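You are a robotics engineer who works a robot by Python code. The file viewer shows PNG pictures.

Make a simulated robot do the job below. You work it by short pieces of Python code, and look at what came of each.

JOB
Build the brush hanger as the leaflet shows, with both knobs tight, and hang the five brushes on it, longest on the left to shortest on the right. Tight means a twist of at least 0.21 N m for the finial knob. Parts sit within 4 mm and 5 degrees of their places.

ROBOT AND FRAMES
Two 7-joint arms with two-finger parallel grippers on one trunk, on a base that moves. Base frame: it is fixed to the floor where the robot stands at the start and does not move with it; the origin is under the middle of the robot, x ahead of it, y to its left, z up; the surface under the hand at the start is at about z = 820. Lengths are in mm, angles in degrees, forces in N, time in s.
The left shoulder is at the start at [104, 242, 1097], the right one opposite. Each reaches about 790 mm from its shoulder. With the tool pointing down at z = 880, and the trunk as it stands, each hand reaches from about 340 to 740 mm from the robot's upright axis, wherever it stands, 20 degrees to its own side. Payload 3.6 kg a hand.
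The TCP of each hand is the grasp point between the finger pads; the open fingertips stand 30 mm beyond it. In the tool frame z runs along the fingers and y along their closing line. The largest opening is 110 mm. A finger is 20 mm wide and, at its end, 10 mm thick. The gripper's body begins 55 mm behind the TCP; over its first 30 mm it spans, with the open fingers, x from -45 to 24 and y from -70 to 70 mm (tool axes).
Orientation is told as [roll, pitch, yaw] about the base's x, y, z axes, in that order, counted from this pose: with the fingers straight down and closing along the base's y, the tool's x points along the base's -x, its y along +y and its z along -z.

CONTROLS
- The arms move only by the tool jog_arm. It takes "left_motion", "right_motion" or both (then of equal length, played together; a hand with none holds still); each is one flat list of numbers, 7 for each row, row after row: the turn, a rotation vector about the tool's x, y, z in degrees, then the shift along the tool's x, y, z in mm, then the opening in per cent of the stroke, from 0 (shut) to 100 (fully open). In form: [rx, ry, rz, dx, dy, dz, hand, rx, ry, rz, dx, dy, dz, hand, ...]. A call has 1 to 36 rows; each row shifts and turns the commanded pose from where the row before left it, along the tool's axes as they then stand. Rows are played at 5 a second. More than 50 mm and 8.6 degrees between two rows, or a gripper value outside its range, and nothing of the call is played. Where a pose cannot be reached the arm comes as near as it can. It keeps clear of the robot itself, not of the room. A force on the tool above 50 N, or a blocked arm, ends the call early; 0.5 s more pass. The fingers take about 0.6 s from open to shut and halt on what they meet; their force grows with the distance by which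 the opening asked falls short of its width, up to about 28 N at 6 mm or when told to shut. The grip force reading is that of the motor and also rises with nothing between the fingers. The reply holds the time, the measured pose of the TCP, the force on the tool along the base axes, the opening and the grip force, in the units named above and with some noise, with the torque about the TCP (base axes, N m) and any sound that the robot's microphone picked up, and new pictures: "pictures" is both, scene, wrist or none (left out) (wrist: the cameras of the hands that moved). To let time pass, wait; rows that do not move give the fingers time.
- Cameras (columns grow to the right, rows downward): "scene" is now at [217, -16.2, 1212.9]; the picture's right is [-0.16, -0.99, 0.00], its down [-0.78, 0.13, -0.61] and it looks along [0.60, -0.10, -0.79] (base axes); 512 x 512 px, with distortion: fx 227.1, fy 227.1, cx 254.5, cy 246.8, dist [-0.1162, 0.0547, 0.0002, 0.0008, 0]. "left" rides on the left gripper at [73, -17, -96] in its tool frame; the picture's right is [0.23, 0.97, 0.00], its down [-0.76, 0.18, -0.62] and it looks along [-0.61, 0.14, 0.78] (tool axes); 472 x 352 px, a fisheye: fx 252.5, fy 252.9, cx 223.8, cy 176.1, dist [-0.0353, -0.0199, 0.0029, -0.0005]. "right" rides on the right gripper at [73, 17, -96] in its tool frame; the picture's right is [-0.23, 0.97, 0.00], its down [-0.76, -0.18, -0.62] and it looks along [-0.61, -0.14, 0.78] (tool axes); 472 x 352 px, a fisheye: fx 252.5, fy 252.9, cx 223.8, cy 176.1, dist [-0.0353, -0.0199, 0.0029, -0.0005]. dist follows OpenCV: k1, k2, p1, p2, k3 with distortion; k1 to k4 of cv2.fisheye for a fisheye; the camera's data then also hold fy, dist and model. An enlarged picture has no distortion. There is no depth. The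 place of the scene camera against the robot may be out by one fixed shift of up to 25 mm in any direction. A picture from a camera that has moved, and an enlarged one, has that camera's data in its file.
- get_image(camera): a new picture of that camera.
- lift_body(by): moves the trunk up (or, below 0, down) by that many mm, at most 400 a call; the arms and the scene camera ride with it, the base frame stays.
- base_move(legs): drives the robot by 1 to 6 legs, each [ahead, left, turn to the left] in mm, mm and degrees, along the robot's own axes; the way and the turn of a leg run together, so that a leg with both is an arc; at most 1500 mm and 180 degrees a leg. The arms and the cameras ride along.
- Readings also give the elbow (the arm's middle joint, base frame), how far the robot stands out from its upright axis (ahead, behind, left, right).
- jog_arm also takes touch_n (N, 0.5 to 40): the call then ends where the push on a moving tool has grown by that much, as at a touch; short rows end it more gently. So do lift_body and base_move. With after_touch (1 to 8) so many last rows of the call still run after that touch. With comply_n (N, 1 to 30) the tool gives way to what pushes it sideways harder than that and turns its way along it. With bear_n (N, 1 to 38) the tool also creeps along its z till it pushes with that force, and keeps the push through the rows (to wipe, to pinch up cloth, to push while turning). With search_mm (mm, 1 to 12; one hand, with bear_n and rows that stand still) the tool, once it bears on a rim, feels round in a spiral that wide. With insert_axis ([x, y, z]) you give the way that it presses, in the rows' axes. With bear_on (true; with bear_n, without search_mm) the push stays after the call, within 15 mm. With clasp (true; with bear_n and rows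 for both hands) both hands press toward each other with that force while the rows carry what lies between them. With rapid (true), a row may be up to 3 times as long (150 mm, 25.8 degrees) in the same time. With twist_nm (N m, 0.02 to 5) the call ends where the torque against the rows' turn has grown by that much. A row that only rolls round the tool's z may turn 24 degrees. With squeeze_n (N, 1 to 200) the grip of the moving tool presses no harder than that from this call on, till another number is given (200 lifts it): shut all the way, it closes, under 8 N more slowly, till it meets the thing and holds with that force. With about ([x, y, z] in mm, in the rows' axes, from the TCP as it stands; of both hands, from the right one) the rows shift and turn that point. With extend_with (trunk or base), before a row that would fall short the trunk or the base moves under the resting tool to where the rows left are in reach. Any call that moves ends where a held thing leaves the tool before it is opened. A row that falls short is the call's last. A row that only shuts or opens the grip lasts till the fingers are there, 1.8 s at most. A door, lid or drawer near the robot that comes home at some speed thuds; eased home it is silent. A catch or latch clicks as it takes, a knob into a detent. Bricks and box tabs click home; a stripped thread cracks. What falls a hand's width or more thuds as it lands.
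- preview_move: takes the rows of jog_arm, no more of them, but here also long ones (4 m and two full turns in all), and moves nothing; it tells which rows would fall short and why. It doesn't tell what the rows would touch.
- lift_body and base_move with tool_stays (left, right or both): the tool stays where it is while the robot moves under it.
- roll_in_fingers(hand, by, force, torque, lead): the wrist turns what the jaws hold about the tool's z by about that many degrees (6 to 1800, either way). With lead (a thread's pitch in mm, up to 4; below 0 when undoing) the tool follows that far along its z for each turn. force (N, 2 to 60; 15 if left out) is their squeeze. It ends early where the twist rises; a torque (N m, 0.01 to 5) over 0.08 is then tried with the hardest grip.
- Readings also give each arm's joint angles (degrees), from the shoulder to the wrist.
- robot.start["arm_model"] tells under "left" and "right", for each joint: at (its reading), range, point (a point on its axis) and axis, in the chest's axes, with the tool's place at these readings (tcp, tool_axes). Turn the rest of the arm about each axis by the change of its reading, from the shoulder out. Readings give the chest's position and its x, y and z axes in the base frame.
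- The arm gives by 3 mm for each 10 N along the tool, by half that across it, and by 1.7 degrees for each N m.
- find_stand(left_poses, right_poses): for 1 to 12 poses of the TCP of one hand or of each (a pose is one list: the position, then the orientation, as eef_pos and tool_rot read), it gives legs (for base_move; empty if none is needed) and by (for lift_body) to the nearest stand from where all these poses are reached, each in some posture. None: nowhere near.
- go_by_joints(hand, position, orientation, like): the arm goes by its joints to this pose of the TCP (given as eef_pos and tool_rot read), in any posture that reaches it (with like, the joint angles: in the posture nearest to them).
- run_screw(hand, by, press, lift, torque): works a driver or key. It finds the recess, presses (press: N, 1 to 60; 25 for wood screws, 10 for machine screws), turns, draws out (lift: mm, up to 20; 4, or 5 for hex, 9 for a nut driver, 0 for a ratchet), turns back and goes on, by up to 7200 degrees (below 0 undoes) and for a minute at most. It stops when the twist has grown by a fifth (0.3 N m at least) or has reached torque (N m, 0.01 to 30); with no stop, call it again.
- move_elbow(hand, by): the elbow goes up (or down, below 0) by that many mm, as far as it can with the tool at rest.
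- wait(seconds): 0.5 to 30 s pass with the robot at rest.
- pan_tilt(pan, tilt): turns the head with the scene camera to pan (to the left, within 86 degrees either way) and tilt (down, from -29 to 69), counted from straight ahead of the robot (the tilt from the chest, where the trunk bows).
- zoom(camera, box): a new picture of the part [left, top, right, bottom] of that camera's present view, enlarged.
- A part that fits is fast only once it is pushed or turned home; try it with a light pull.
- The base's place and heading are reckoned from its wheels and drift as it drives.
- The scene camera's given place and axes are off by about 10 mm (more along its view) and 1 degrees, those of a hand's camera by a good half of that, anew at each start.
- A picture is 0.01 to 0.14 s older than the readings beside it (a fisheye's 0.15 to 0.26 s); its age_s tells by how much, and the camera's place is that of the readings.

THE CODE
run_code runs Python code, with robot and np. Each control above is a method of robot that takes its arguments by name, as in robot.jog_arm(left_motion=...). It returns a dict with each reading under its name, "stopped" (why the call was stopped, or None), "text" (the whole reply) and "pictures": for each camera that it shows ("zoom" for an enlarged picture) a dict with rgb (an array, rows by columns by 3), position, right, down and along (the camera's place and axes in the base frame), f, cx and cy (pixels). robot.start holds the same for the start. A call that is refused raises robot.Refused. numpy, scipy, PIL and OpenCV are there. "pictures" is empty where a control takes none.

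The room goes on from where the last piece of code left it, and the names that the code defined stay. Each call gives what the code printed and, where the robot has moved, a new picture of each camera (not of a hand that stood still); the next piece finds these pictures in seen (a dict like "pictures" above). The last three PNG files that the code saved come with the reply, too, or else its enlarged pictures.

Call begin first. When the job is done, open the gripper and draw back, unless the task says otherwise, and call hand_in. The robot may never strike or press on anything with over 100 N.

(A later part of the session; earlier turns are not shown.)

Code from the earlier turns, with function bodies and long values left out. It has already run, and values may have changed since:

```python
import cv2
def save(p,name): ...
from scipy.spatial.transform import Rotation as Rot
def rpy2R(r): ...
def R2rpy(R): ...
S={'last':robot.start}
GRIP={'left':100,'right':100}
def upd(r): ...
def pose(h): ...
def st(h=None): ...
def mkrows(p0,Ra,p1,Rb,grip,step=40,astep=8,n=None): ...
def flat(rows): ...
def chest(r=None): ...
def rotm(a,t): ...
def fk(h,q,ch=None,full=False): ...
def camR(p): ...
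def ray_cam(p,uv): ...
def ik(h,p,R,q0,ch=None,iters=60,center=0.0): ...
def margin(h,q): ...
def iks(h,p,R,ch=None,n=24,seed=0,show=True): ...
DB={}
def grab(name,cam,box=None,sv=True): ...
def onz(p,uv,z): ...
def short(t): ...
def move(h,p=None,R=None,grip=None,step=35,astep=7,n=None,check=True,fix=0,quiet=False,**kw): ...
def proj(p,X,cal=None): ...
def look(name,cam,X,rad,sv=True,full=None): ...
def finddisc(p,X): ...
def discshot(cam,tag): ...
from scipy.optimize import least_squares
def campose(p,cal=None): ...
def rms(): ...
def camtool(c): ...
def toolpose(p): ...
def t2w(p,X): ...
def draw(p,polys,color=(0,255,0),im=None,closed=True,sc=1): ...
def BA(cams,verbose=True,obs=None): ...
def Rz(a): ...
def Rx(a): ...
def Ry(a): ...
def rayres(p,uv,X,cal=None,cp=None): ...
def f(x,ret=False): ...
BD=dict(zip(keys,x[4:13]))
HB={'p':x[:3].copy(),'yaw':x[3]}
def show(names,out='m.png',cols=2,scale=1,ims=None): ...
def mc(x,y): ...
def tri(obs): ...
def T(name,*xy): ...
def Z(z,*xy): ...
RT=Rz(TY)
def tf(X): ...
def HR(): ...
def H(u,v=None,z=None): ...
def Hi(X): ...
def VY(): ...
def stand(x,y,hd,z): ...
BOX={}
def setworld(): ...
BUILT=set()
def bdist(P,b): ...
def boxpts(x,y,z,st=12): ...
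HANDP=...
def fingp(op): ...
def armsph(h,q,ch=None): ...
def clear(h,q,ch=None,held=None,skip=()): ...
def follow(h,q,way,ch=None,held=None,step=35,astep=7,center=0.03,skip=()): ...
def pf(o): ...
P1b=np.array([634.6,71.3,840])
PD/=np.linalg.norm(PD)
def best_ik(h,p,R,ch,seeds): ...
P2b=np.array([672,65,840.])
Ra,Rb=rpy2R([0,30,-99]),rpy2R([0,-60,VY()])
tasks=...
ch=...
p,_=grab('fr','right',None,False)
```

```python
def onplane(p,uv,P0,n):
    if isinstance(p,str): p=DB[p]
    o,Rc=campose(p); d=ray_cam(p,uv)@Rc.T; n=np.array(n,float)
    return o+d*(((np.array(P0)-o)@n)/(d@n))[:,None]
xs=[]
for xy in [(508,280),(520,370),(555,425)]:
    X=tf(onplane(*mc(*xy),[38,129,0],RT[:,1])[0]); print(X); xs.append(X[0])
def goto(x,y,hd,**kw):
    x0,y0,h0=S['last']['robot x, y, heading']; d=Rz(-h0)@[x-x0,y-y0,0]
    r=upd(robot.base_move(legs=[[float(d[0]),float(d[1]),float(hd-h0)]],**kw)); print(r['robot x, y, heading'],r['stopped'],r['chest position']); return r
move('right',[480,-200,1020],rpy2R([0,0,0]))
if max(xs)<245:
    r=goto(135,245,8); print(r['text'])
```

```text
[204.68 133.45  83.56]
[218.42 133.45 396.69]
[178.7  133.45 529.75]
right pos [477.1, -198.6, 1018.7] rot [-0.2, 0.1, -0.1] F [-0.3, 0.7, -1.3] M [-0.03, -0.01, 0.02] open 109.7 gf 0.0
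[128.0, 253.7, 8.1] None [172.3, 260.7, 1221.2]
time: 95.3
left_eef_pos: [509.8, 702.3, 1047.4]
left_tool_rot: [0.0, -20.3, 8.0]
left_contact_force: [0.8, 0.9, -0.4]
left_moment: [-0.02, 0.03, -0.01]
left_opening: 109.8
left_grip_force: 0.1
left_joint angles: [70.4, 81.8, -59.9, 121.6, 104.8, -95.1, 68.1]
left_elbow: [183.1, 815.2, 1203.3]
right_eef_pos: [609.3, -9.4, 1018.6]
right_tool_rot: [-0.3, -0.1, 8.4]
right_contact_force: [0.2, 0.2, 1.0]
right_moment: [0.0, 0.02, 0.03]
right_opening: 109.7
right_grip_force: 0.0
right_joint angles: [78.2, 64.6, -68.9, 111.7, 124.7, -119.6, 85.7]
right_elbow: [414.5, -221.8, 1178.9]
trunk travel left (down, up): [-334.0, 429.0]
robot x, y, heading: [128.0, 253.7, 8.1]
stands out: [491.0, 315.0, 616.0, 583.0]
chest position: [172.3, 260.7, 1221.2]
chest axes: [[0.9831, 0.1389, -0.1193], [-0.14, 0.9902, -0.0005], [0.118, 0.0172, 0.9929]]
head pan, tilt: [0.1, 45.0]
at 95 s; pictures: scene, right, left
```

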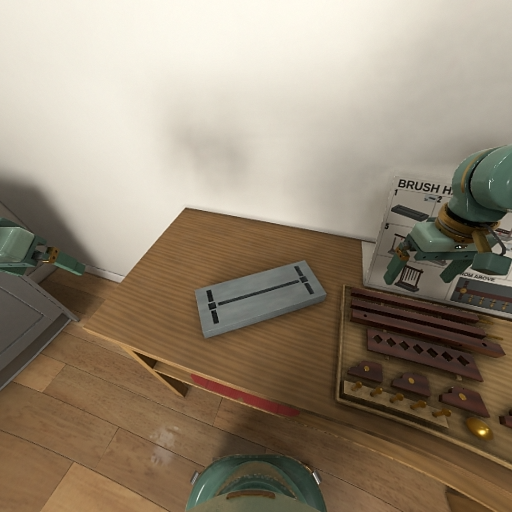

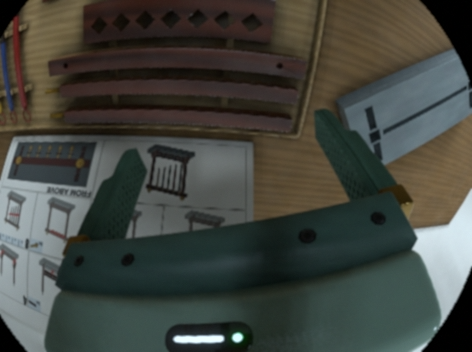

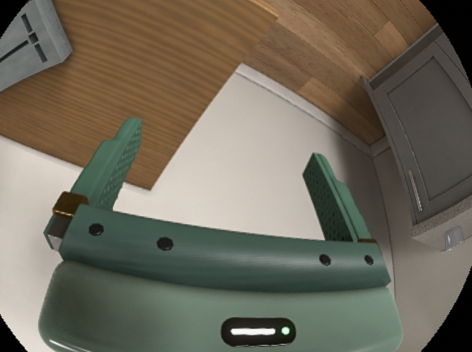

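```python
from scipy.ndimage import map_coordinates, gaussian_filter
TC={'R':np.eye(3),'t':np.zeros(3)}
def pose(h):
    r=S['last']; return TC['R']@np.array(r[h+'_eef_pos'],float)+TC['t'], TC['R']@rpy2R(r[h+'_tool_rot'])
def chest(r=None):
    r=r or S['last']; return TC['R']@np.array(r['chest position'],float)+TC['t'], TC['R']@np.array(r['chest axes'],float).T
def Q(h): return np.array(S['last'][h+'_joint angles'],float)
def st(h=None):
    r=S['last']
    for hh in ([h] if h else ['left','right']):
        p,R=pose(hh); print(hh,np.round(p,1),'rot',np.round(R2rpy(R),1),'F',r[hh+'_contact_force'],'M',r[hh+'_moment'],'open',r[hh+'_opening'],'gf',r[hh+'_grip_force'],'q',np.round(Q(hh)).astype(int))
    if r.get('stopped'): print('STOPPED:',r['stopped'])
def grab(name,cam,box=None,sv=False):
    r=robot.zoom(camera=cam,box=[float(b) for b in box]) if box is not None else robot.get_image(camera=cam)
    p=dict(r['pictures']['zoom' if box is not None else cam]); p['cam']=cam
    p['position']=TC['R']@p['position']+TC['t']
    for k in ['right','down','along']: p[k]=TC['R']@p[k]
    if cam!='scene': p['tool']=pose(cam)
    DB[name]=p
    if sv: save(p,name+'.png')
    return p,r
def look(name,cam,X,rad,sv=False,full=None):
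    p=full or grab('_full',cam)[0]
    o,Rc=campose(p); uv=proj(p,X)[0]; d=np.linalg.norm(np.array(X)-o)
    Hh,W=p['rgb'].shape[:2]; hw=max(rad/d*p['f'],12)
    if not(0<uv[0]<W and 0<uv[1]<Hh): print(name,'out of view',uv); return None
    hw=min(hw,Hh/2-1)
    cx=np.clip(uv[0],hw,W-hw); cy=np.clip(uv[1],hw,Hh-hw)
    return grab(name,cam,[cx-hw,cy-hw,cx+hw,cy+hw],sv)[0]
def gbj(h,p,R,like):
    pp=TC['R'].T@(np.array(p,float)-TC['t'])
    r=upd(robot.go_by_joints(hand=h,position=pp.tolist(),orientation=R2rpy(TC['R'].T@R).tolist(),like=[float(a) for a in like])); st(h); return r
def W8(s=0.6): return upd(robot.wait(seconds=s))
def rect(u0,u1,v0,v1,z=0): return np.array([[u0,v0,z],[u1,v0,z],[u1,v1,z],[u0,v1,z]],float)
def baserects():
    D=BD; L=[]
    for sg in [-1,1]:
        a=sg*D['a']; L+=[rect(a-D['s'],a+D['s'],-D['s'],D['s']),rect(a-D['w'],a+D['w'],-D['v1'],-D['v0']),rect(a-D['w'],a+D['w'],D['v0'],D['v1'])]
    return L+[rect(-D['g'],D['g'],-D['t'],D['t']),rect(-D['L'],D['L'],-D['W'],D['W'])]
def segs(polys,closed=True): return np.array([[P[i],P[(i+1)%len(P)]] for P in polys for i in range(len(P) if closed else len(P)-1)])
def edgefit(names,model,x0,prior,ranges=(3,1.5,.8,.5),sp=1.5,thr=3.0,verbose=True,mask=None):
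    """model(x,p)->segments (n,2,3) in world; ranges in mm"""
    x=np.array(x0,float); x0=x.copy(); ps=[DB[n] for n in names]
    G=[gaussian_filter(p['rgb'].astype(float),(0.8,0.8,0)) for p in ps]
    for rg in ranges:
        data=[]
        for p,g in zip(ps,G):
            Sg=model(x,p); o,Rc=campose(p); idx=[];ts=[]
            for i,(A,B) in enumerate(Sg):
                Ln=np.linalg.norm(B-A); n=max(2,int(Ln/sp)); m=min(.25,1/Ln); idx+=[i]*n; ts+=list(np.linspace(m,1-m,n))
            idx=np.array(idx);ts=np.array(ts)[:,None]; X=Sg[idx,0]*(1-ts)+Sg[idx,1]*ts
            uv=proj(p,X); tg=proj(p,X+(Sg[idx,1]-Sg[idx,0])*1e-3)-uv; tg/=np.linalg.norm(tg,axis=1)[:,None]+1e-12; nr=np.c_[-tg[:,1],tg[:,0]]
            dep=(X-o)@Rc[:,2]; ppm=p['f']/np.maximum(dep,20); K=int(max(3,np.ceil(rg*np.median(ppm)*2)))
            ok=(uv[:,0]>4)&(uv[:,0]<g.shape[1]-5)&(uv[:,1]>4)&(uv[:,1]<g.shape[0]-5)&(dep>20)
            off=np.arange(-K-1,K+2)*0.5; prof=0
            for dt in (-1.5,0,1.5):
                P=uv[:,None]+nr[:,None]*off[None,:,None]+tg[:,None]*dt
                prof=prof+np.stack([map_coordinates(g[...,c],[P[...,1],P[...,0]],order=1,mode='nearest') for c in range(3)],-1)/3
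            gr=np.linalg.norm(prof[:,2:]-prof[:,:-2],axis=2)/1.732; sc=np.sqrt(gr)*np.exp(-0.5*(off[1:-1]/(K*0.5))**2)
            pk=np.zeros_like(gr,bool); pk[:,1:-1]=(gr[:,1:-1]>=gr[:,:-2])&(gr[:,1:-1]>=gr[:,2:])&(gr[:,1:-1]>thr)
            j=np.clip((sc*pk).argmax(1),1,gr.shape[1]-2); ii=np.arange(len(j)); ok&=pk[ii,j]
            if mask is not None: ok&=mask(p,uv,X,prof)
            a,b,c=gr[ii,j-1],gr[ii,j],gr[ii,j+1]; d=off[1:-1][j]+0.5*0.5*(a-c)/(a-2*b+c-1e-9)
            data.append((p,idx[ok],ts[ok],(uv+nr*d[:,None])[ok],nr[ok],ppm[ok]))
        def f(x):
            r=[]
            for p,idx,ts,tgt,nr,ppm in data:
                if len(idx)==0: continue
                Sg=model(x,p); X=Sg[idx,0]*(1-ts)+Sg[idx,1]*ts
                r.append(np.sum((proj(p,X)-tgt)*nr,1)/ppm/max(0.15,rg/5))
            return np.r_[np.concatenate(r),(x-x0)/prior]
        s=least_squares(f,x,loss='cauchy',x_scale=prior); x=s.x
    rr=s.fun[:-len(x)]*max(.15,rg/5)
    if verbose: print('fit',x,'n',[len(d[1]) for d in data],'med %.2f'%np.median(np.abs(rr)))
    return x
def basemodel(x,p=None): return segs(baserects())@Rz(HB['yaw']+x[3]).T+HB['p']+x[:3]
def reloc(apply=True,first=4):
    full=grab('_full','scene')[0]; nm=[]
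    for n,u in [('rlL',-115),('rlR',115)]:
        if look(n,'scene',H(u,0,0),70,full=full) is not None: nm.append(n)
    x=edgefit(nm,basemodel,np.zeros(4),np.array([5,5,0.001,1.]),ranges=(first,first*.7,2,1,.6))
    show(nm,'rl.png',ims=[draw(n,basemodel(x),closed=False) for n in nm])
    if apply:
        Rc=Rz(-x[3]); tc=HB['p']-Rc@(HB['p']+x[:3]); TC['t']=Rc@TC['t']+tc; TC['R']=Rc@TC['R']
    return x
print(edgefit(['bLs','bRs'],basemodel,np.zeros(4),np.array([5,5,0.001,1.])))
reloc()
```

```text
fit [-1.37 -0.27 -0.   -0.03] n [417, 268] med 0.11
[-1.37 -0.27 -0.   -0.03]
fit [ 0.21  2.95 -0.   -0.1 ] n [496, 476] med 0.12
at 95 s; pictures: rl.png
```

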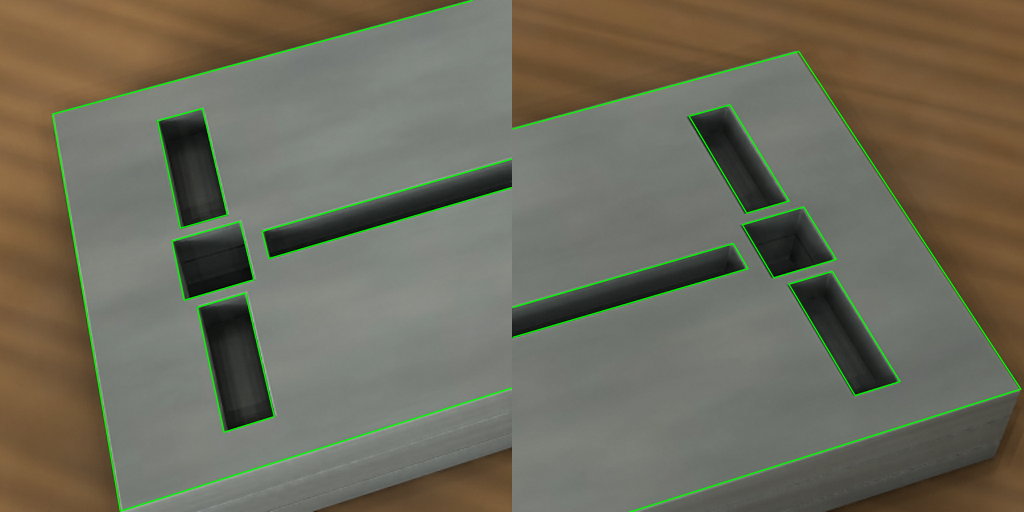

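```python
print('rails',tf(onz('tLs',[(728/1.5,365/1.5),(722/1.5,710/1.5)],831)),tf(onz('tRs',[((790-768)/1.5,605/1.5),((832-768)/1.5,608/1.5)],831)))
Ra=rpy2R([0,30,-98.9]); 
g=P1b+PD*100; tcp=g-Ra[:,2]*21.4; print(tcp)
pre=tcp+[0,0,110]
q,e=ik('right',pre,Ra,[70,65,-80,100,125,-70,140]); print(q,e)
o=follow('right',Q('right'),[(pre+[-20,0,30],rpy2R([30,0,-10])),(pre,Ra)]); pf(o)
move('right',pre+[-20,0,30],rpy2R([30,0,-10])); move('right',pre,Ra,grip=24); W8()
look('a','right',g,45)
def boxpoly(c,R,hs):
    P=[]
    for z in (-1,1): P.append(rect(-hs[0],hs[0],-hs[1],hs[1],z*hs[2])@R.T+c)
    for sx,sy in [(-1,-1),(1,-1),(1,1),(-1,1)]: P.append(np.array([[sx*hs[0],sy*hs[1],-hs[2]],[sx*hs[0],sy*hs[1],hs[2]]])@R.T+c)
    return P
RP=Rz(-98.86)
show(['a'],ims=[draw('a',boxpoly(P1b+PD*150,RP,[150,9,9])+[[g]])],scale=1.5)
```

```text
rails [[643.59  94.32 831.  ]
 [566.19  94.22 831.  ]] [[566.32 -47.35 831.  ]
 [566.76 -54.2  831.  ]]
[617.54 -38.08 858.53]
[ 72.76  78.55 -78.15 103.91 127.33 -71.55 143.76] 5.517163072525857e-07
    q [ 60.  82. -60. 110. 128. -76.  61.] marg 32 err 0.0 dq 7 clear 145.4 hand-leaf
    q [ 63.  78. -67. 104. 126. -74. 145.] marg 27 err 0.0 dq 7 clear 96.5 hand-leaf
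right [596.9 -40.9 999.8] rot [ 29.8   0.2 -10.1] F [-0.2, 0.6, 0.2] M [-0.02, 0.01, 0.0] open 109.7 gf 0.0 q [ 60  82 -60 110 128 -77  61]
right [616.9 -36.5 967.5] rot [  0.   30.2 -99.2] F [0.1, 0.1, 0.3] M [-0.02, 0.01, -0.01] open 26.3 gf 0.1 q [ 62  78 -66 104 126 -74 146]
at 100 s; pictures: scene, right, m.png
```

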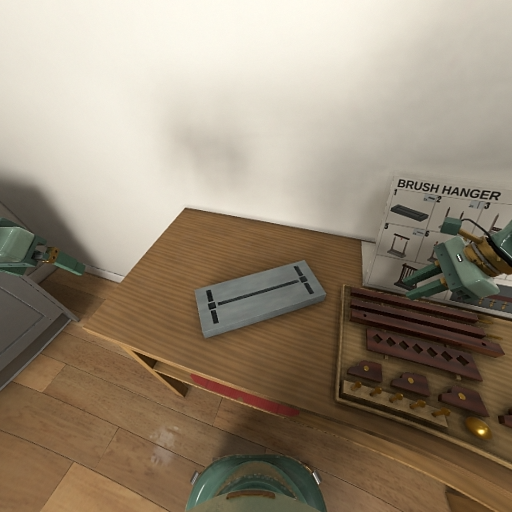

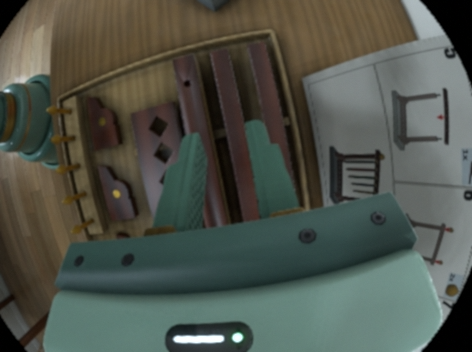

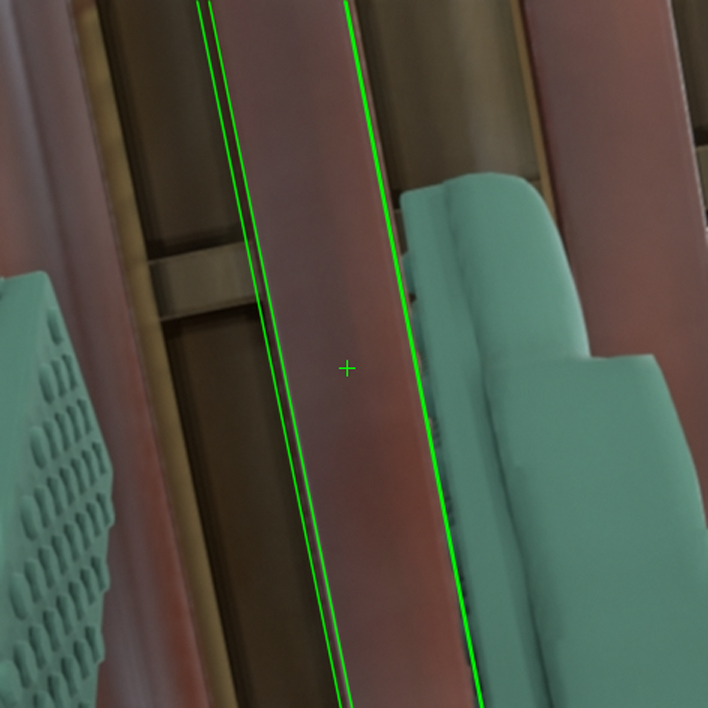

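```python
tcp=g-Ra[:,2]*21.4+RT[:,0]*1.8
move('right',tcp+[0,0,32],Ra,grip=22.5,fix=1); W8(); st('right')
look('a','right',g,35); look('b','scene',g,45)
mp=boxpoly(P1b+PD*150+RT[:,0]*1.3,RP,[150,9,9])+[[g]]
show(['a','b'],ims=[draw('a',mp),draw('b',mp)])
print(tf(toolpose(DB['a'])[0]),tf(tcp))
```

```text
right [618.5 -37.4 891.1] rot [  0.1  29.8 -98.5] F [0.5, 0.7, -0.5] M [0.01, -0.02, 0.02] open 24.2 gf 0.1 q [ 54  73 -68  97 120 -65 136]
right [618.7 -37.4 891.2] rot [  0.1  29.8 -98.3] F [0.8, 0.0, 0.1] M [0.01, 0.0, -0.02] open 24.2 gf 0.0 q [ 54  73 -68  98 120 -65 136]
[616.1   62.65 890.92] [617.37  62.22 858.53]
at 103 s; pictures: scene, right, m.png
```

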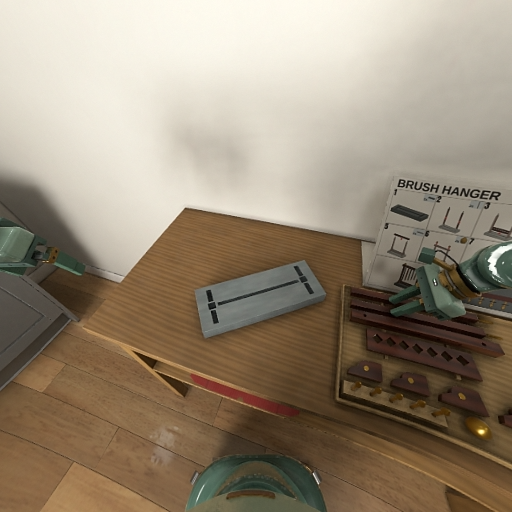

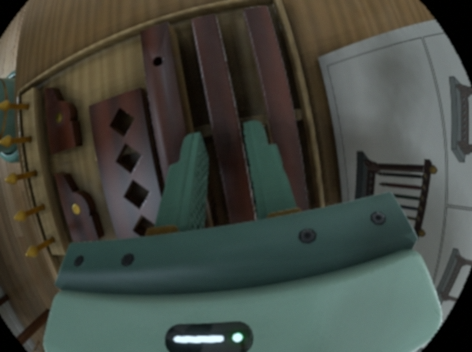

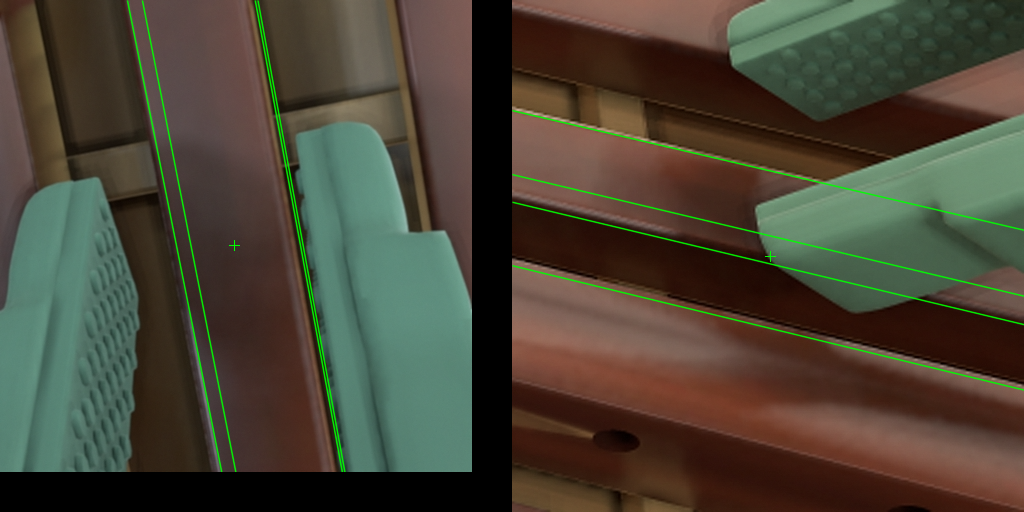

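```python
def rel(h,d,grip=None,n=None,step=10,rv=(0,0,0),hold=0,quiet=False,**kw):
    """world-frame relative shift d and world rotvec rv(deg)"""
    p0,Ra=pose(h)
    if grip is not None: GRIP[h]=grip
    Rb=Rot.from_rotvec(np.radians(rv)).as_matrix()@Ra
    rows=mkrows(p0,Ra,p0+np.array(d,float),Rb,GRIP[h],step,7,n)+[[0]*6+[GRIP[h]]]*hold
    r=upd(robot.jog_arm(**{h+'_motion':flat(rows)},**kw))
    ex=[l for l in r['text'].split('\n') if any(w in l for w in ['reach','sound','heard','felt','sank','slid','microphone','click','thud'])]
    if ex: print(ex)
    if not quiet: st(h)
    return r
def grip(h,g,n=3,**kw): return rel(h,[0,0,0],g,n=n,**kw)
r=rel('right',RT[:,0]*0.9+[0,0,861.5-891.0],touch_n=3,step=5)
if not r['stopped']:
    r=grip('right',0); print(r['text'])
```

```text
right [619.9 -37.8 863.6] rot [  0.2  29.7 -98.5] F [0.7, 0.1, 1.2] M [0.0, 0.03, 0.02] open 24.1 gf 0.1 q [ 52  71 -69  94 119 -62 133]
STOPPED: stopped in row 6 (right hand): the force on the tool changed by as much as was asked; the commanded pose now lies on the row's line, as far along as the tool got
at 105 s; pictures: scene, right
```

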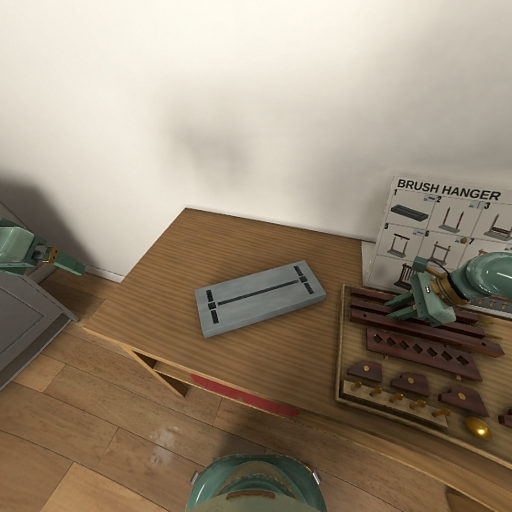

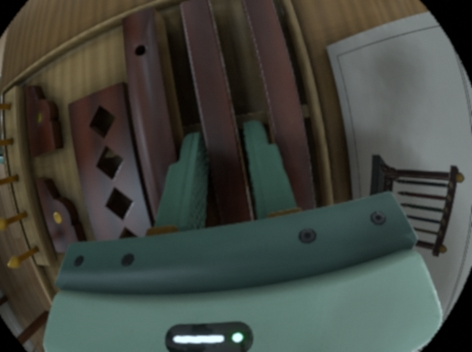

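```python
r=W8(); print(r['right_mean force']); look('a','right',g,35); look('b','scene',g,45)
show(['a','b'],scale=1.3)
```

```text
[0.49, -0.37, 1.09]
at 105 s; pictures: scene, m.png
```

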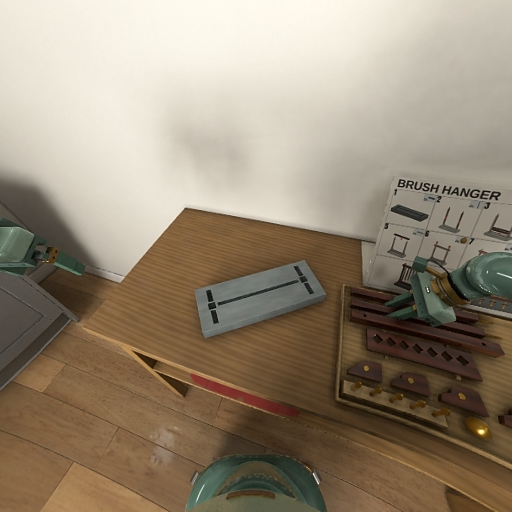

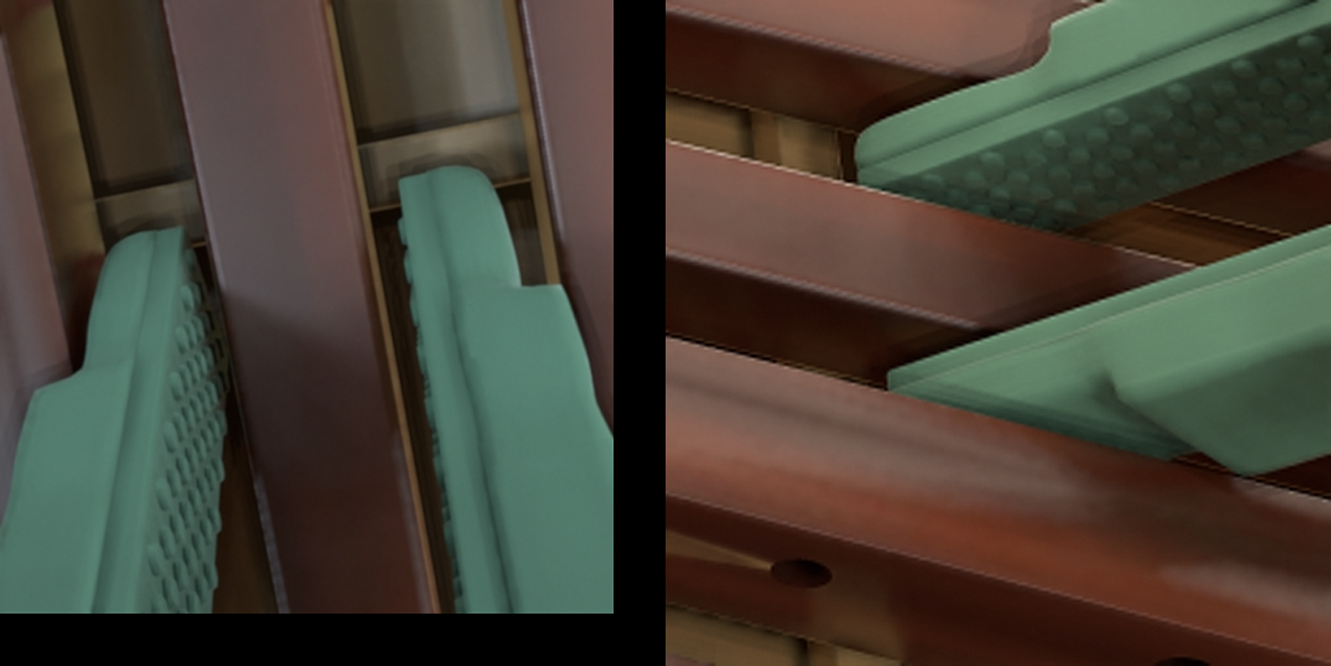

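```python
rel('right',[0,0,0.6],n=1)
r=grip('right',0); print(r['text'])
r=rel('right',[0,0,60],step=8); W8()
look('a','right',g+[0,0,60],60); look('b','scene',g+[0,-50,60],170)
show(['a','b'])
```

```text
right [619.7 -35.9 863.3] rot [  0.1  29.7 -98.5] F [0.3, -0.5, 0.0] M [0.01, 0.01, 0.03] open 24.2 gf 0.2 q [ 52  70 -69  94 119 -62 134]
right [619.2 -35.7 863.1] rot [  0.1  29.7 -98.5] F [0.6, -0.1, 0.5] M [0.03, -0.04, 0.0] open 17.2 gf 28.0 q [ 52  71 -69  94 119 -62 134]
time: 106.7
left_eef_pos: [508.9, 702.4, 1047.4]
left_tool_rot: [0.0, -20.3, 8.0]
left_contact_force: [0.6, 0.8, 0.1]
left_mean force: [0.0, -0.16, -0.06]
left_moment: [0.01, 0.01, -0.02]
left_opening: 109.8
left_grip_force: 0.0
left_joint angles: [70.4, 81.8, -59.9, 121.6, 104.9, -95.1, 68.1]
left_elbow: [183.9, 814.4, 1202.2]
right_eef_pos: [618.8, -32.7, 863.1]
right_tool_rot: [0.1, 29.7, -98.6]
right_contact_force: [0.6, -0.1, 0.5]
right_mean force: [0.14, 0.35, 0.32]
right_moment: [0.03, -0.04, 0.0]
right_opening: 17.2
right_grip_force: 28.0
right_joint angles: [52.0, 70.6, -68.7, 94.4, 118.7, -62.0, 133.5]
right_elbow: [360.5, -243.7, 1133.3]
right joints allow a turn about the tool's z of: [40.0, -310.0]
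trunk travel left (down, up): [-334.0, 429.0]
robot x, y, heading: [127.8, 253.4, 8.1]
stands out: [497.0, 315.0, 616.0, 593.0]
chest position: [171.2, 260.4, 1220.4]
chest axes: [[0.9832, 0.1388, -0.119], [-0.1398, 0.9902, -0.0001], [0.1178, 0.0167, 0.9929]]
head pan, tilt: [0.1, 45.0]
right [619.4 -37.2 923.5] rot [  0.1  29.8 -98.5] F [-0.5, -0.3, -0.5] M [0.04, 0.01, -0.01] open 17.2 gf 29.1 q [ 57  75 -66 100 122 -69 141]
at 109 s; pictures: scene, right, m.png
```

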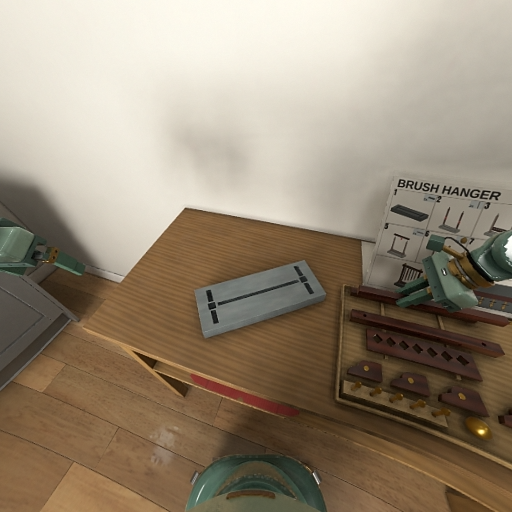

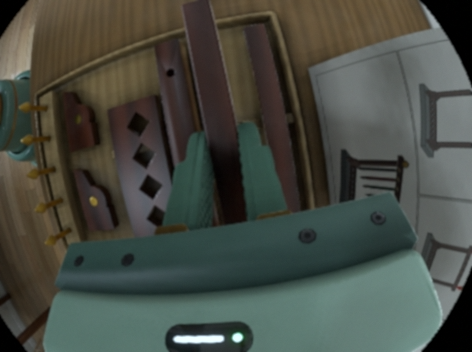

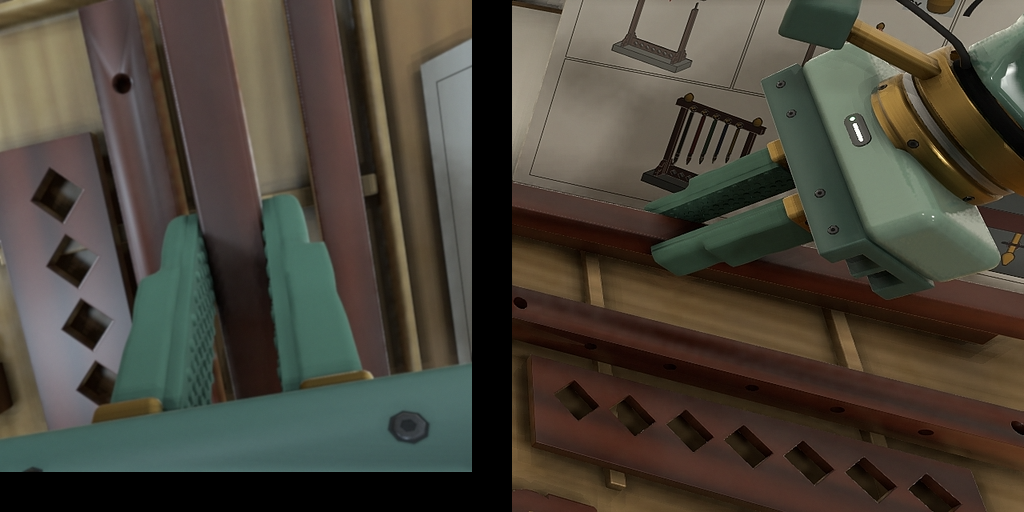

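```python
Rg=rpy2R([0.1,29.7,-98.5]); pg=np.array([619.6,-38.,863.3])
def setheld(pg,Rg,po,Ro): return (Rg.T@(po-pg),Rg.T@Ro)
zt=Ra.T@PD; yt=np.array([0,1.,0]); HELD={'right':(Rg.T@(P1b+RT[:,0]*1.3-pg)*[1,0,1],np.c_[np.cross(yt,zt),yt,zt])}
print(HELD)
def objpose(h):
    p,R=pose(h); return p+R@HELD[h][0],R@HELD[h][1]
def toolfor(h,po,Ro):
    R=Ro@HELD[h][1].T; return np.array(po,float)-R@HELD[h][0],R
hp=boxpts((-9,9),(-9,9),(0,336),18)@HELD['right'][1].T+HELD['right'][0]
Rb=rpy2R([0,-60,VY()]); Ro=Rb@HELD['right'][1]; print(Ro, HR())
pb,Rb=toolfor('right',H(-125.3,0,40),Ro)
p0,R0_=pose('right')
way=[(p0+[-30,20,90],R0_),(np.array([560,200,1030.]),rpy2R([30,-20,-10])),(pb+[0,0,30],Rb),(pb,Rb)]
pf(follow('right',Q('right'),way,held=hp))
Rl=rpy2R([0,-45,HB['yaw']-5]); pl=H(-235,0,75)
pf(follow('left',Q('left'),[(pl+[0,0,60],Rl),(pl,Rl)]))
```

```text
{'right': (array([84.26, -0.  , 74.89]), array([[-0.5 ,  0.  , -0.87],
       [ 0.  ,  1.  ,  0.  ],
       [ 0.87,  0.  , -0.5 ]]))}
[[ 0.9  -0.44 -0.  ]
 [ 0.44  0.9   0.  ]
 [-0.    0.    1.  ]] [[ 0.44  0.9   0.  ]
 [-0.9   0.44 -0.  ]
 [-0.    0.    1.  ]]
    q [ 65.  81. -63. 114. 127. -78. 155.] marg 17 err 0.0 dq 5 clear 66.6 held-tray
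    q [ 71.  49. -69. 135.  82. -90. 122.] marg 9 err 0.0 dq 4 clear 108.8 held-base
    q [  76.    5.  -91.  114.   47. -113.  122.] marg 9 err 0.0 dq 7 clear 66.1 held-base
    q [  74.    5.  -94.  112.   42. -109.  122.] marg 28 err 0.0 dq 5 clear 40.0 held-base
    q [ 56.  67. -60. 116. 118. -61. -26.] marg 19 err 0.0 dq 8 clear 153.1 hand-table
    q [ 49.  64. -61. 111. 113. -56. -34.] marg 31 err 0.0 dq 4 clear 93.1 hand-table
at 109 s; pictures: none, as the robot has not moved
```

```python
for p_,R_ in way: move('right',p_,R_,step=25,astep=6)
move('left',pl+[0,0,60],Rl); move('left',pl,Rl); W8()
look('a','right',H(-125.3,0,20),50); look('b','left',H(-125.3,0,20),50); look('c','scene',H(-125.3,0,20),60)
def heldpoly(h,c,hs):
    po,Ro=objpose(h); return boxpoly(po+Ro@c,Ro,hs)
mp=heldpoly('right',[0,0,30],[9,9,30])+[H(r) for r in baserects()[:3]]
nm=[n for n in 'abc']; show(nm,cols=3,ims=[draw(n,mp) for n in nm])
```

```text
right [ 591.1  -16.6 1013.8] rot [ -0.3  29.6 -98.7] F [0.2, 1.2, -0.6] M [0.03, 0.05, -0.01] open 17.2 gf 27.9 q [ 65  81 -62 114 128 -79 156]
right [ 561.7  200.4 1029.1] rot [ 30.3 -20.3 -10.6] F [0.6, 0.5, -1.2] M [0.02, 0.05, 0.0] open 17.2 gf 28.2 q [ 69  49 -67 136  81 -91 122]
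right [ 558.2  407.  1030.5] rot [ -0.8 -59.9  27.5] F [-0.8, -1.0, -1.3] M [0.02, 0.0, -0.03] open 17.2 gf 28.2 q [  76    5  -91  114   47 -113  122]
right [559.2 407.5 999.9] rot [  0.4 -60.1  26. ] F [0.0, -0.5, -0.3] M [0.0, 0.0, 0.02] open 17.2 gf 28.7 q [  74    5  -95  112   42 -109  123]
left [531.9 515.  987.1] rot [ -0.3 -45.1 -68.5] F [-0.5, 0.3, -0.4] M [0.04, 0.01, -0.02] open 109.8 gf 0.1 q [ 54  66 -58 116 118 -62 -25]
left [531.6 516.3 926.9] rot [  0.4 -45.1 -68.9] F [0.1, -0.3, 0.4] M [0.02, -0.01, 0.01] open 109.8 gf 0.0 q [ 49  64 -61 111 113 -55 -34]
a out of view [190.61 -14.14]
at 122 s; pictures: scene, right, left, m.png
```

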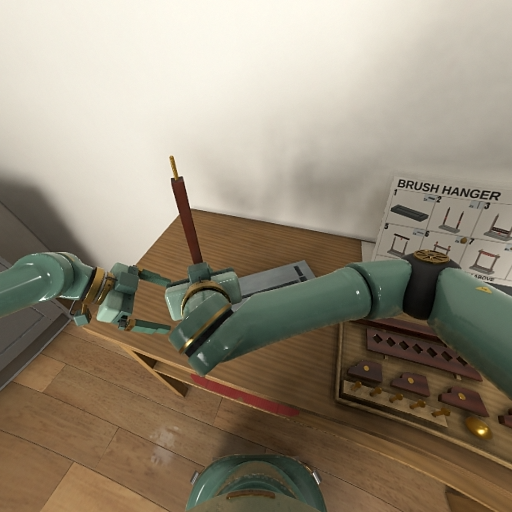

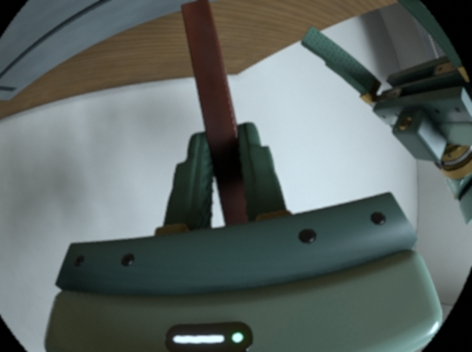

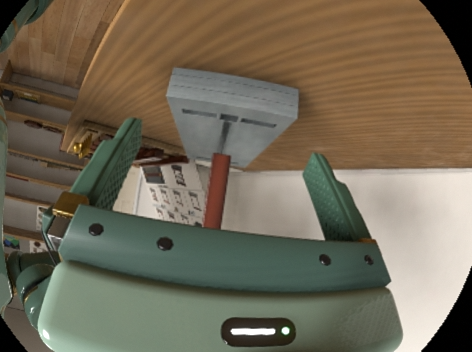

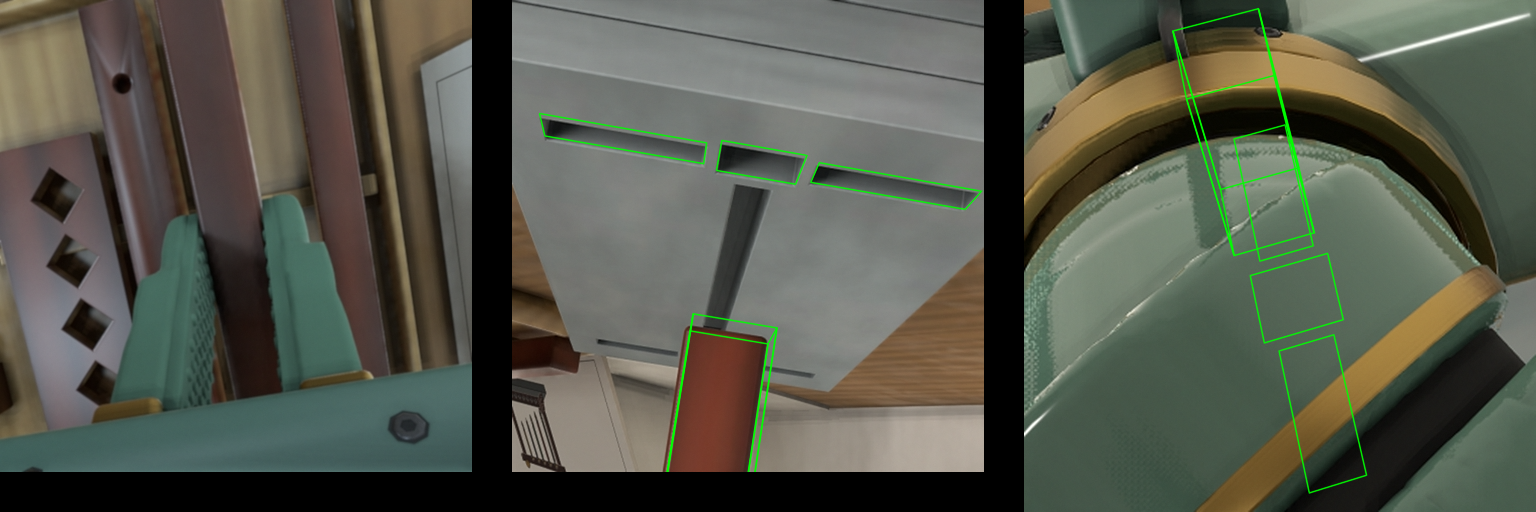

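```python
def look(name,cam,X,rad,sv=False,full=None):
    p=full or grab('_full',cam)[0]
    o,Rc=campose(p); uv=proj(p,X)[0]; d=np.linalg.norm(np.array(X)-o)
    Hh,W=p['rgb'].shape[:2]; hw=max(rad/d*p['f'],12)
    if not(-40<uv[0]<W+40 and -40<uv[1]<Hh+40): print(name,'out of view',uv); DB.pop(name,None); return None
    hw=min(hw,Hh/2-1)
    cx=np.clip(uv[0],hw,W-hw); cy=np.clip(uv[1],hw,Hh-hw)
    return grab(name,cam,[cx-hw,cy-hw,cx+hw,cy+hw],sv)[0]
_campose0=campose
def campose(p,cal=None):
    o,Rc=_campose0(p,cal)
    if 'fix' in p:
        c,x=p['fix']; Rf=Rot.from_rotvec(np.radians(x[3:])).as_matrix().T
        o=Rf@(o-c-x[:3])+c; Rc=Rf@Rc
    return o,Rc
def boxsegs(c,R,hs,o,which='sil'):
    ol=(o-c)@R; hs=np.array(hs,float); out=[]
    for a in range(3):
        b,d=[i for i in range(3) if i!=a]
        for sb in (-1,1):
            for sd in (-1,1):
                n=int(sb*ol[b]>hs[b])+int(sd*ol[d]>hs[d])
                if n==1 or (which=='vis' and n==2):
                    A=np.zeros(3);A[b]=sb*hs[b];A[d]=sd*hs[d];B=A.copy();A[a]=-hs[a];B[a]=hs[a]; out.append([A,B])
    return np.array(out)
def nogreen(p,uv,X,prof):
    g=(prof[...,1]-prof[...,0])/(prof[...,1]+15); return (g>0.2).sum(1)==0
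def inhull(p,uv,P,m):
    hull=cv2.convexHull(proj(p,P).astype(np.float32)); return np.array([cv2.pointPolygonTest(hull,(float(a),float(b)),True)>-m for a,b in uv])
def fixcam(name,c,occ=(),sg=None,rad=90,first=3,verbose=True):
    p=DB[name]; p.pop('fix',None); c=np.array(c,float)
    Sg=H(segs(baserects())) if sg is None else sg
    out=[]
    for A,B in Sg:
        n=max(1,int(np.linalg.norm(B-A)/30))
        for i in range(n):
            a,b=A+(B-A)*i/n,A+(B-A)*(i+1)/n
            if np.linalg.norm((a+b)/2-c)<rad: out.append([a,b])
    Sg=np.array(out)-c
    def model(x,p=None): return Sg@Rot.from_rotvec(np.radians(x[3:])).as_matrix().T+c+x[:3]
    ppm=p['f']/np.linalg.norm(campose(p)[0]-c)
    def mask(p,uv,X,prof):
        ok=nogreen(p,uv,X,prof)
        for P in occ: ok&=~inhull(p,uv,P,2.5*ppm)
        return ok
    x=edgefit([name],model,np.zeros(6),np.array([.5,.5,.5,.05,.05,.05]),ranges=(first,first*.6,1,.6),mask=mask,verbose=verbose,sp=1.0)
    p['fix']=(c,x); return x
def fitbox(names,po,Ro,c,hs,prior=(2,2,2,1,1,.5),which='sil',first=3.5,mask=nogreen,drop=None):
    c=np.array(c,float); Sg={id(DB[n]):boxsegs(po+Ro@c,Ro,hs,campose(DB[n])[0],which)+c for n in names}
    if drop: Sg={k:np.array([s for s in v if not drop(s)]) for k,v in Sg.items()}
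    def PR(x): return po+x[:3],Rot.from_rotvec(np.radians(x[3:])).as_matrix()@Ro
    def model(x,p): a,b=PR(x); return Sg[id(p)]@b.T+a
    x=edgefit(names,model,np.zeros(6),np.array(prior,float),ranges=(first,first*.6,1.2,.7),mask=mask,sp=1.0)
    return PR(x),[model(x,DB[n]) for n in names]
def rep(po,Ro,Rt,pt):
    print('pos err (u,v,z)',(po-pt)@HR(),'rot err (u,v,z)',np.degrees(Rot.from_matrix(Ro@Rt.T).as_rotvec())@HR())
rel('right',[0,0,-36],touch_n=3); move('left',H(-215,-5,75),rpy2R([0,-25,HB['yaw']-5])); W8()
look('a','right',H(-125.3,0,20),45); look('b','left',H(-125.3,0,20),45)
mp=heldpoly('right',[0,0,30],[9,9,30])+[H(r) for r in baserects()[:3]]
nm=[n for n in 'ab']; show(nm,ims=[draw(n,mp) for n in nm],scale=1.3)
```

```text
right [560.1 407.8 965.8] rot [  0.4 -60.1  26. ] F [-0.6, -0.7, -1.7] M [0.0, 0.03, 0.0] open 17.2 gf 27.9 q [  72    5  -99  109   36 -105  124]
left [536.3 495.  925.5] rot [ -0.4 -24.9 -68.5] F [-1.2, 0.1, -0.3] M [0.0, -0.01, -0.03] open 109.8 gf 0.0 q [ 63  55 -71 114 101 -78  -2]
at 126 s; pictures: scene, right, left, m.png
```

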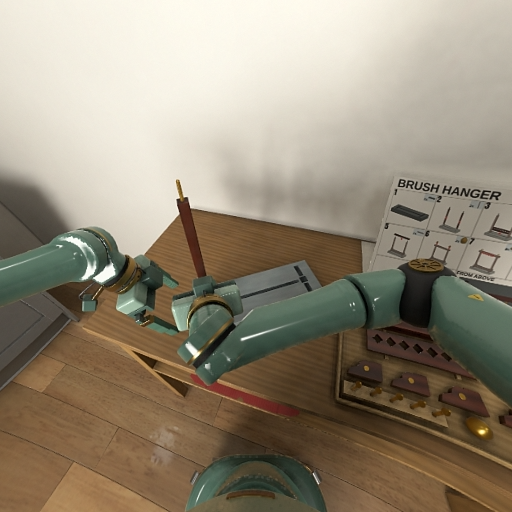

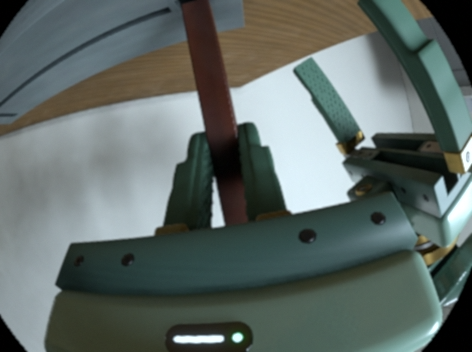

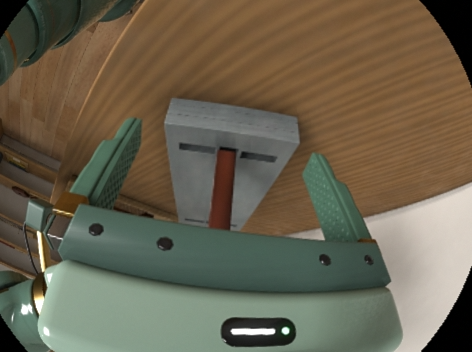

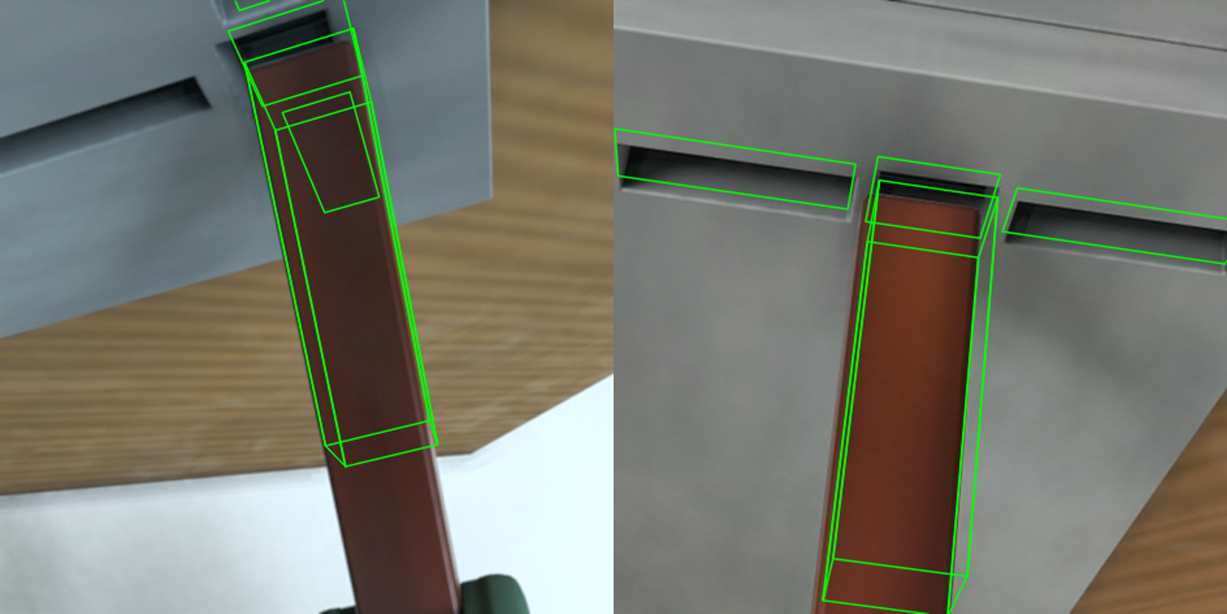

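```python
def boxcorn(c,R,hs): return np.array([[a,b,d] for a in (-1,1) for b in (-1,1) for d in (-1,1)])*hs@R.T+c
def measpost(u,cams=('right','left'),shoot=True):
    nm=[]
    if shoot: W8()
    for n,c in zip('abc',cams):
        if not shoot or look(n,c,H(u,0,22),48) is not None: nm.append(n)
    po,Ro=objpose('right')
    for n in nm: fixcam(n,H(u,0,0),[boxcorn(po+Ro@[0,0,150],Ro,[9,9,150])])
    (p1,R1),ms=fitbox(nm,po,Ro,[0,0,50],[9,9,50],drop=lambda s:s[:,2].min()>99)
    rep(p1,R1,Rz(VY()),H(u,0,0))
    show(nm,ims=[draw(n,[H(r) for r in baserects()],(255,255,0),draw(n,m,closed=False)) for n,m in zip(nm,ms)],cols=3,scale=1.2)
    return p1,R1
p1,R1=measpost(-BD['a'],shoot=False)
```

```text
fit [ 0.56 -2.69  1.72 -0.01  0.01  0.29] n [240] med 0.04
fit [0.04 0.58 2.35 1.44 0.5  0.59] n [246] med 0.05
fit [-2.16  1.3   0.61 -0.17  0.83 -3.74] n [208, 93] med 0.03
pos err (u,v,z) [-3.14 -1.15  5.2 ] rot err (u,v,z) [-0.71  0.39 -3.69]
at 126 s; pictures: m.png
```

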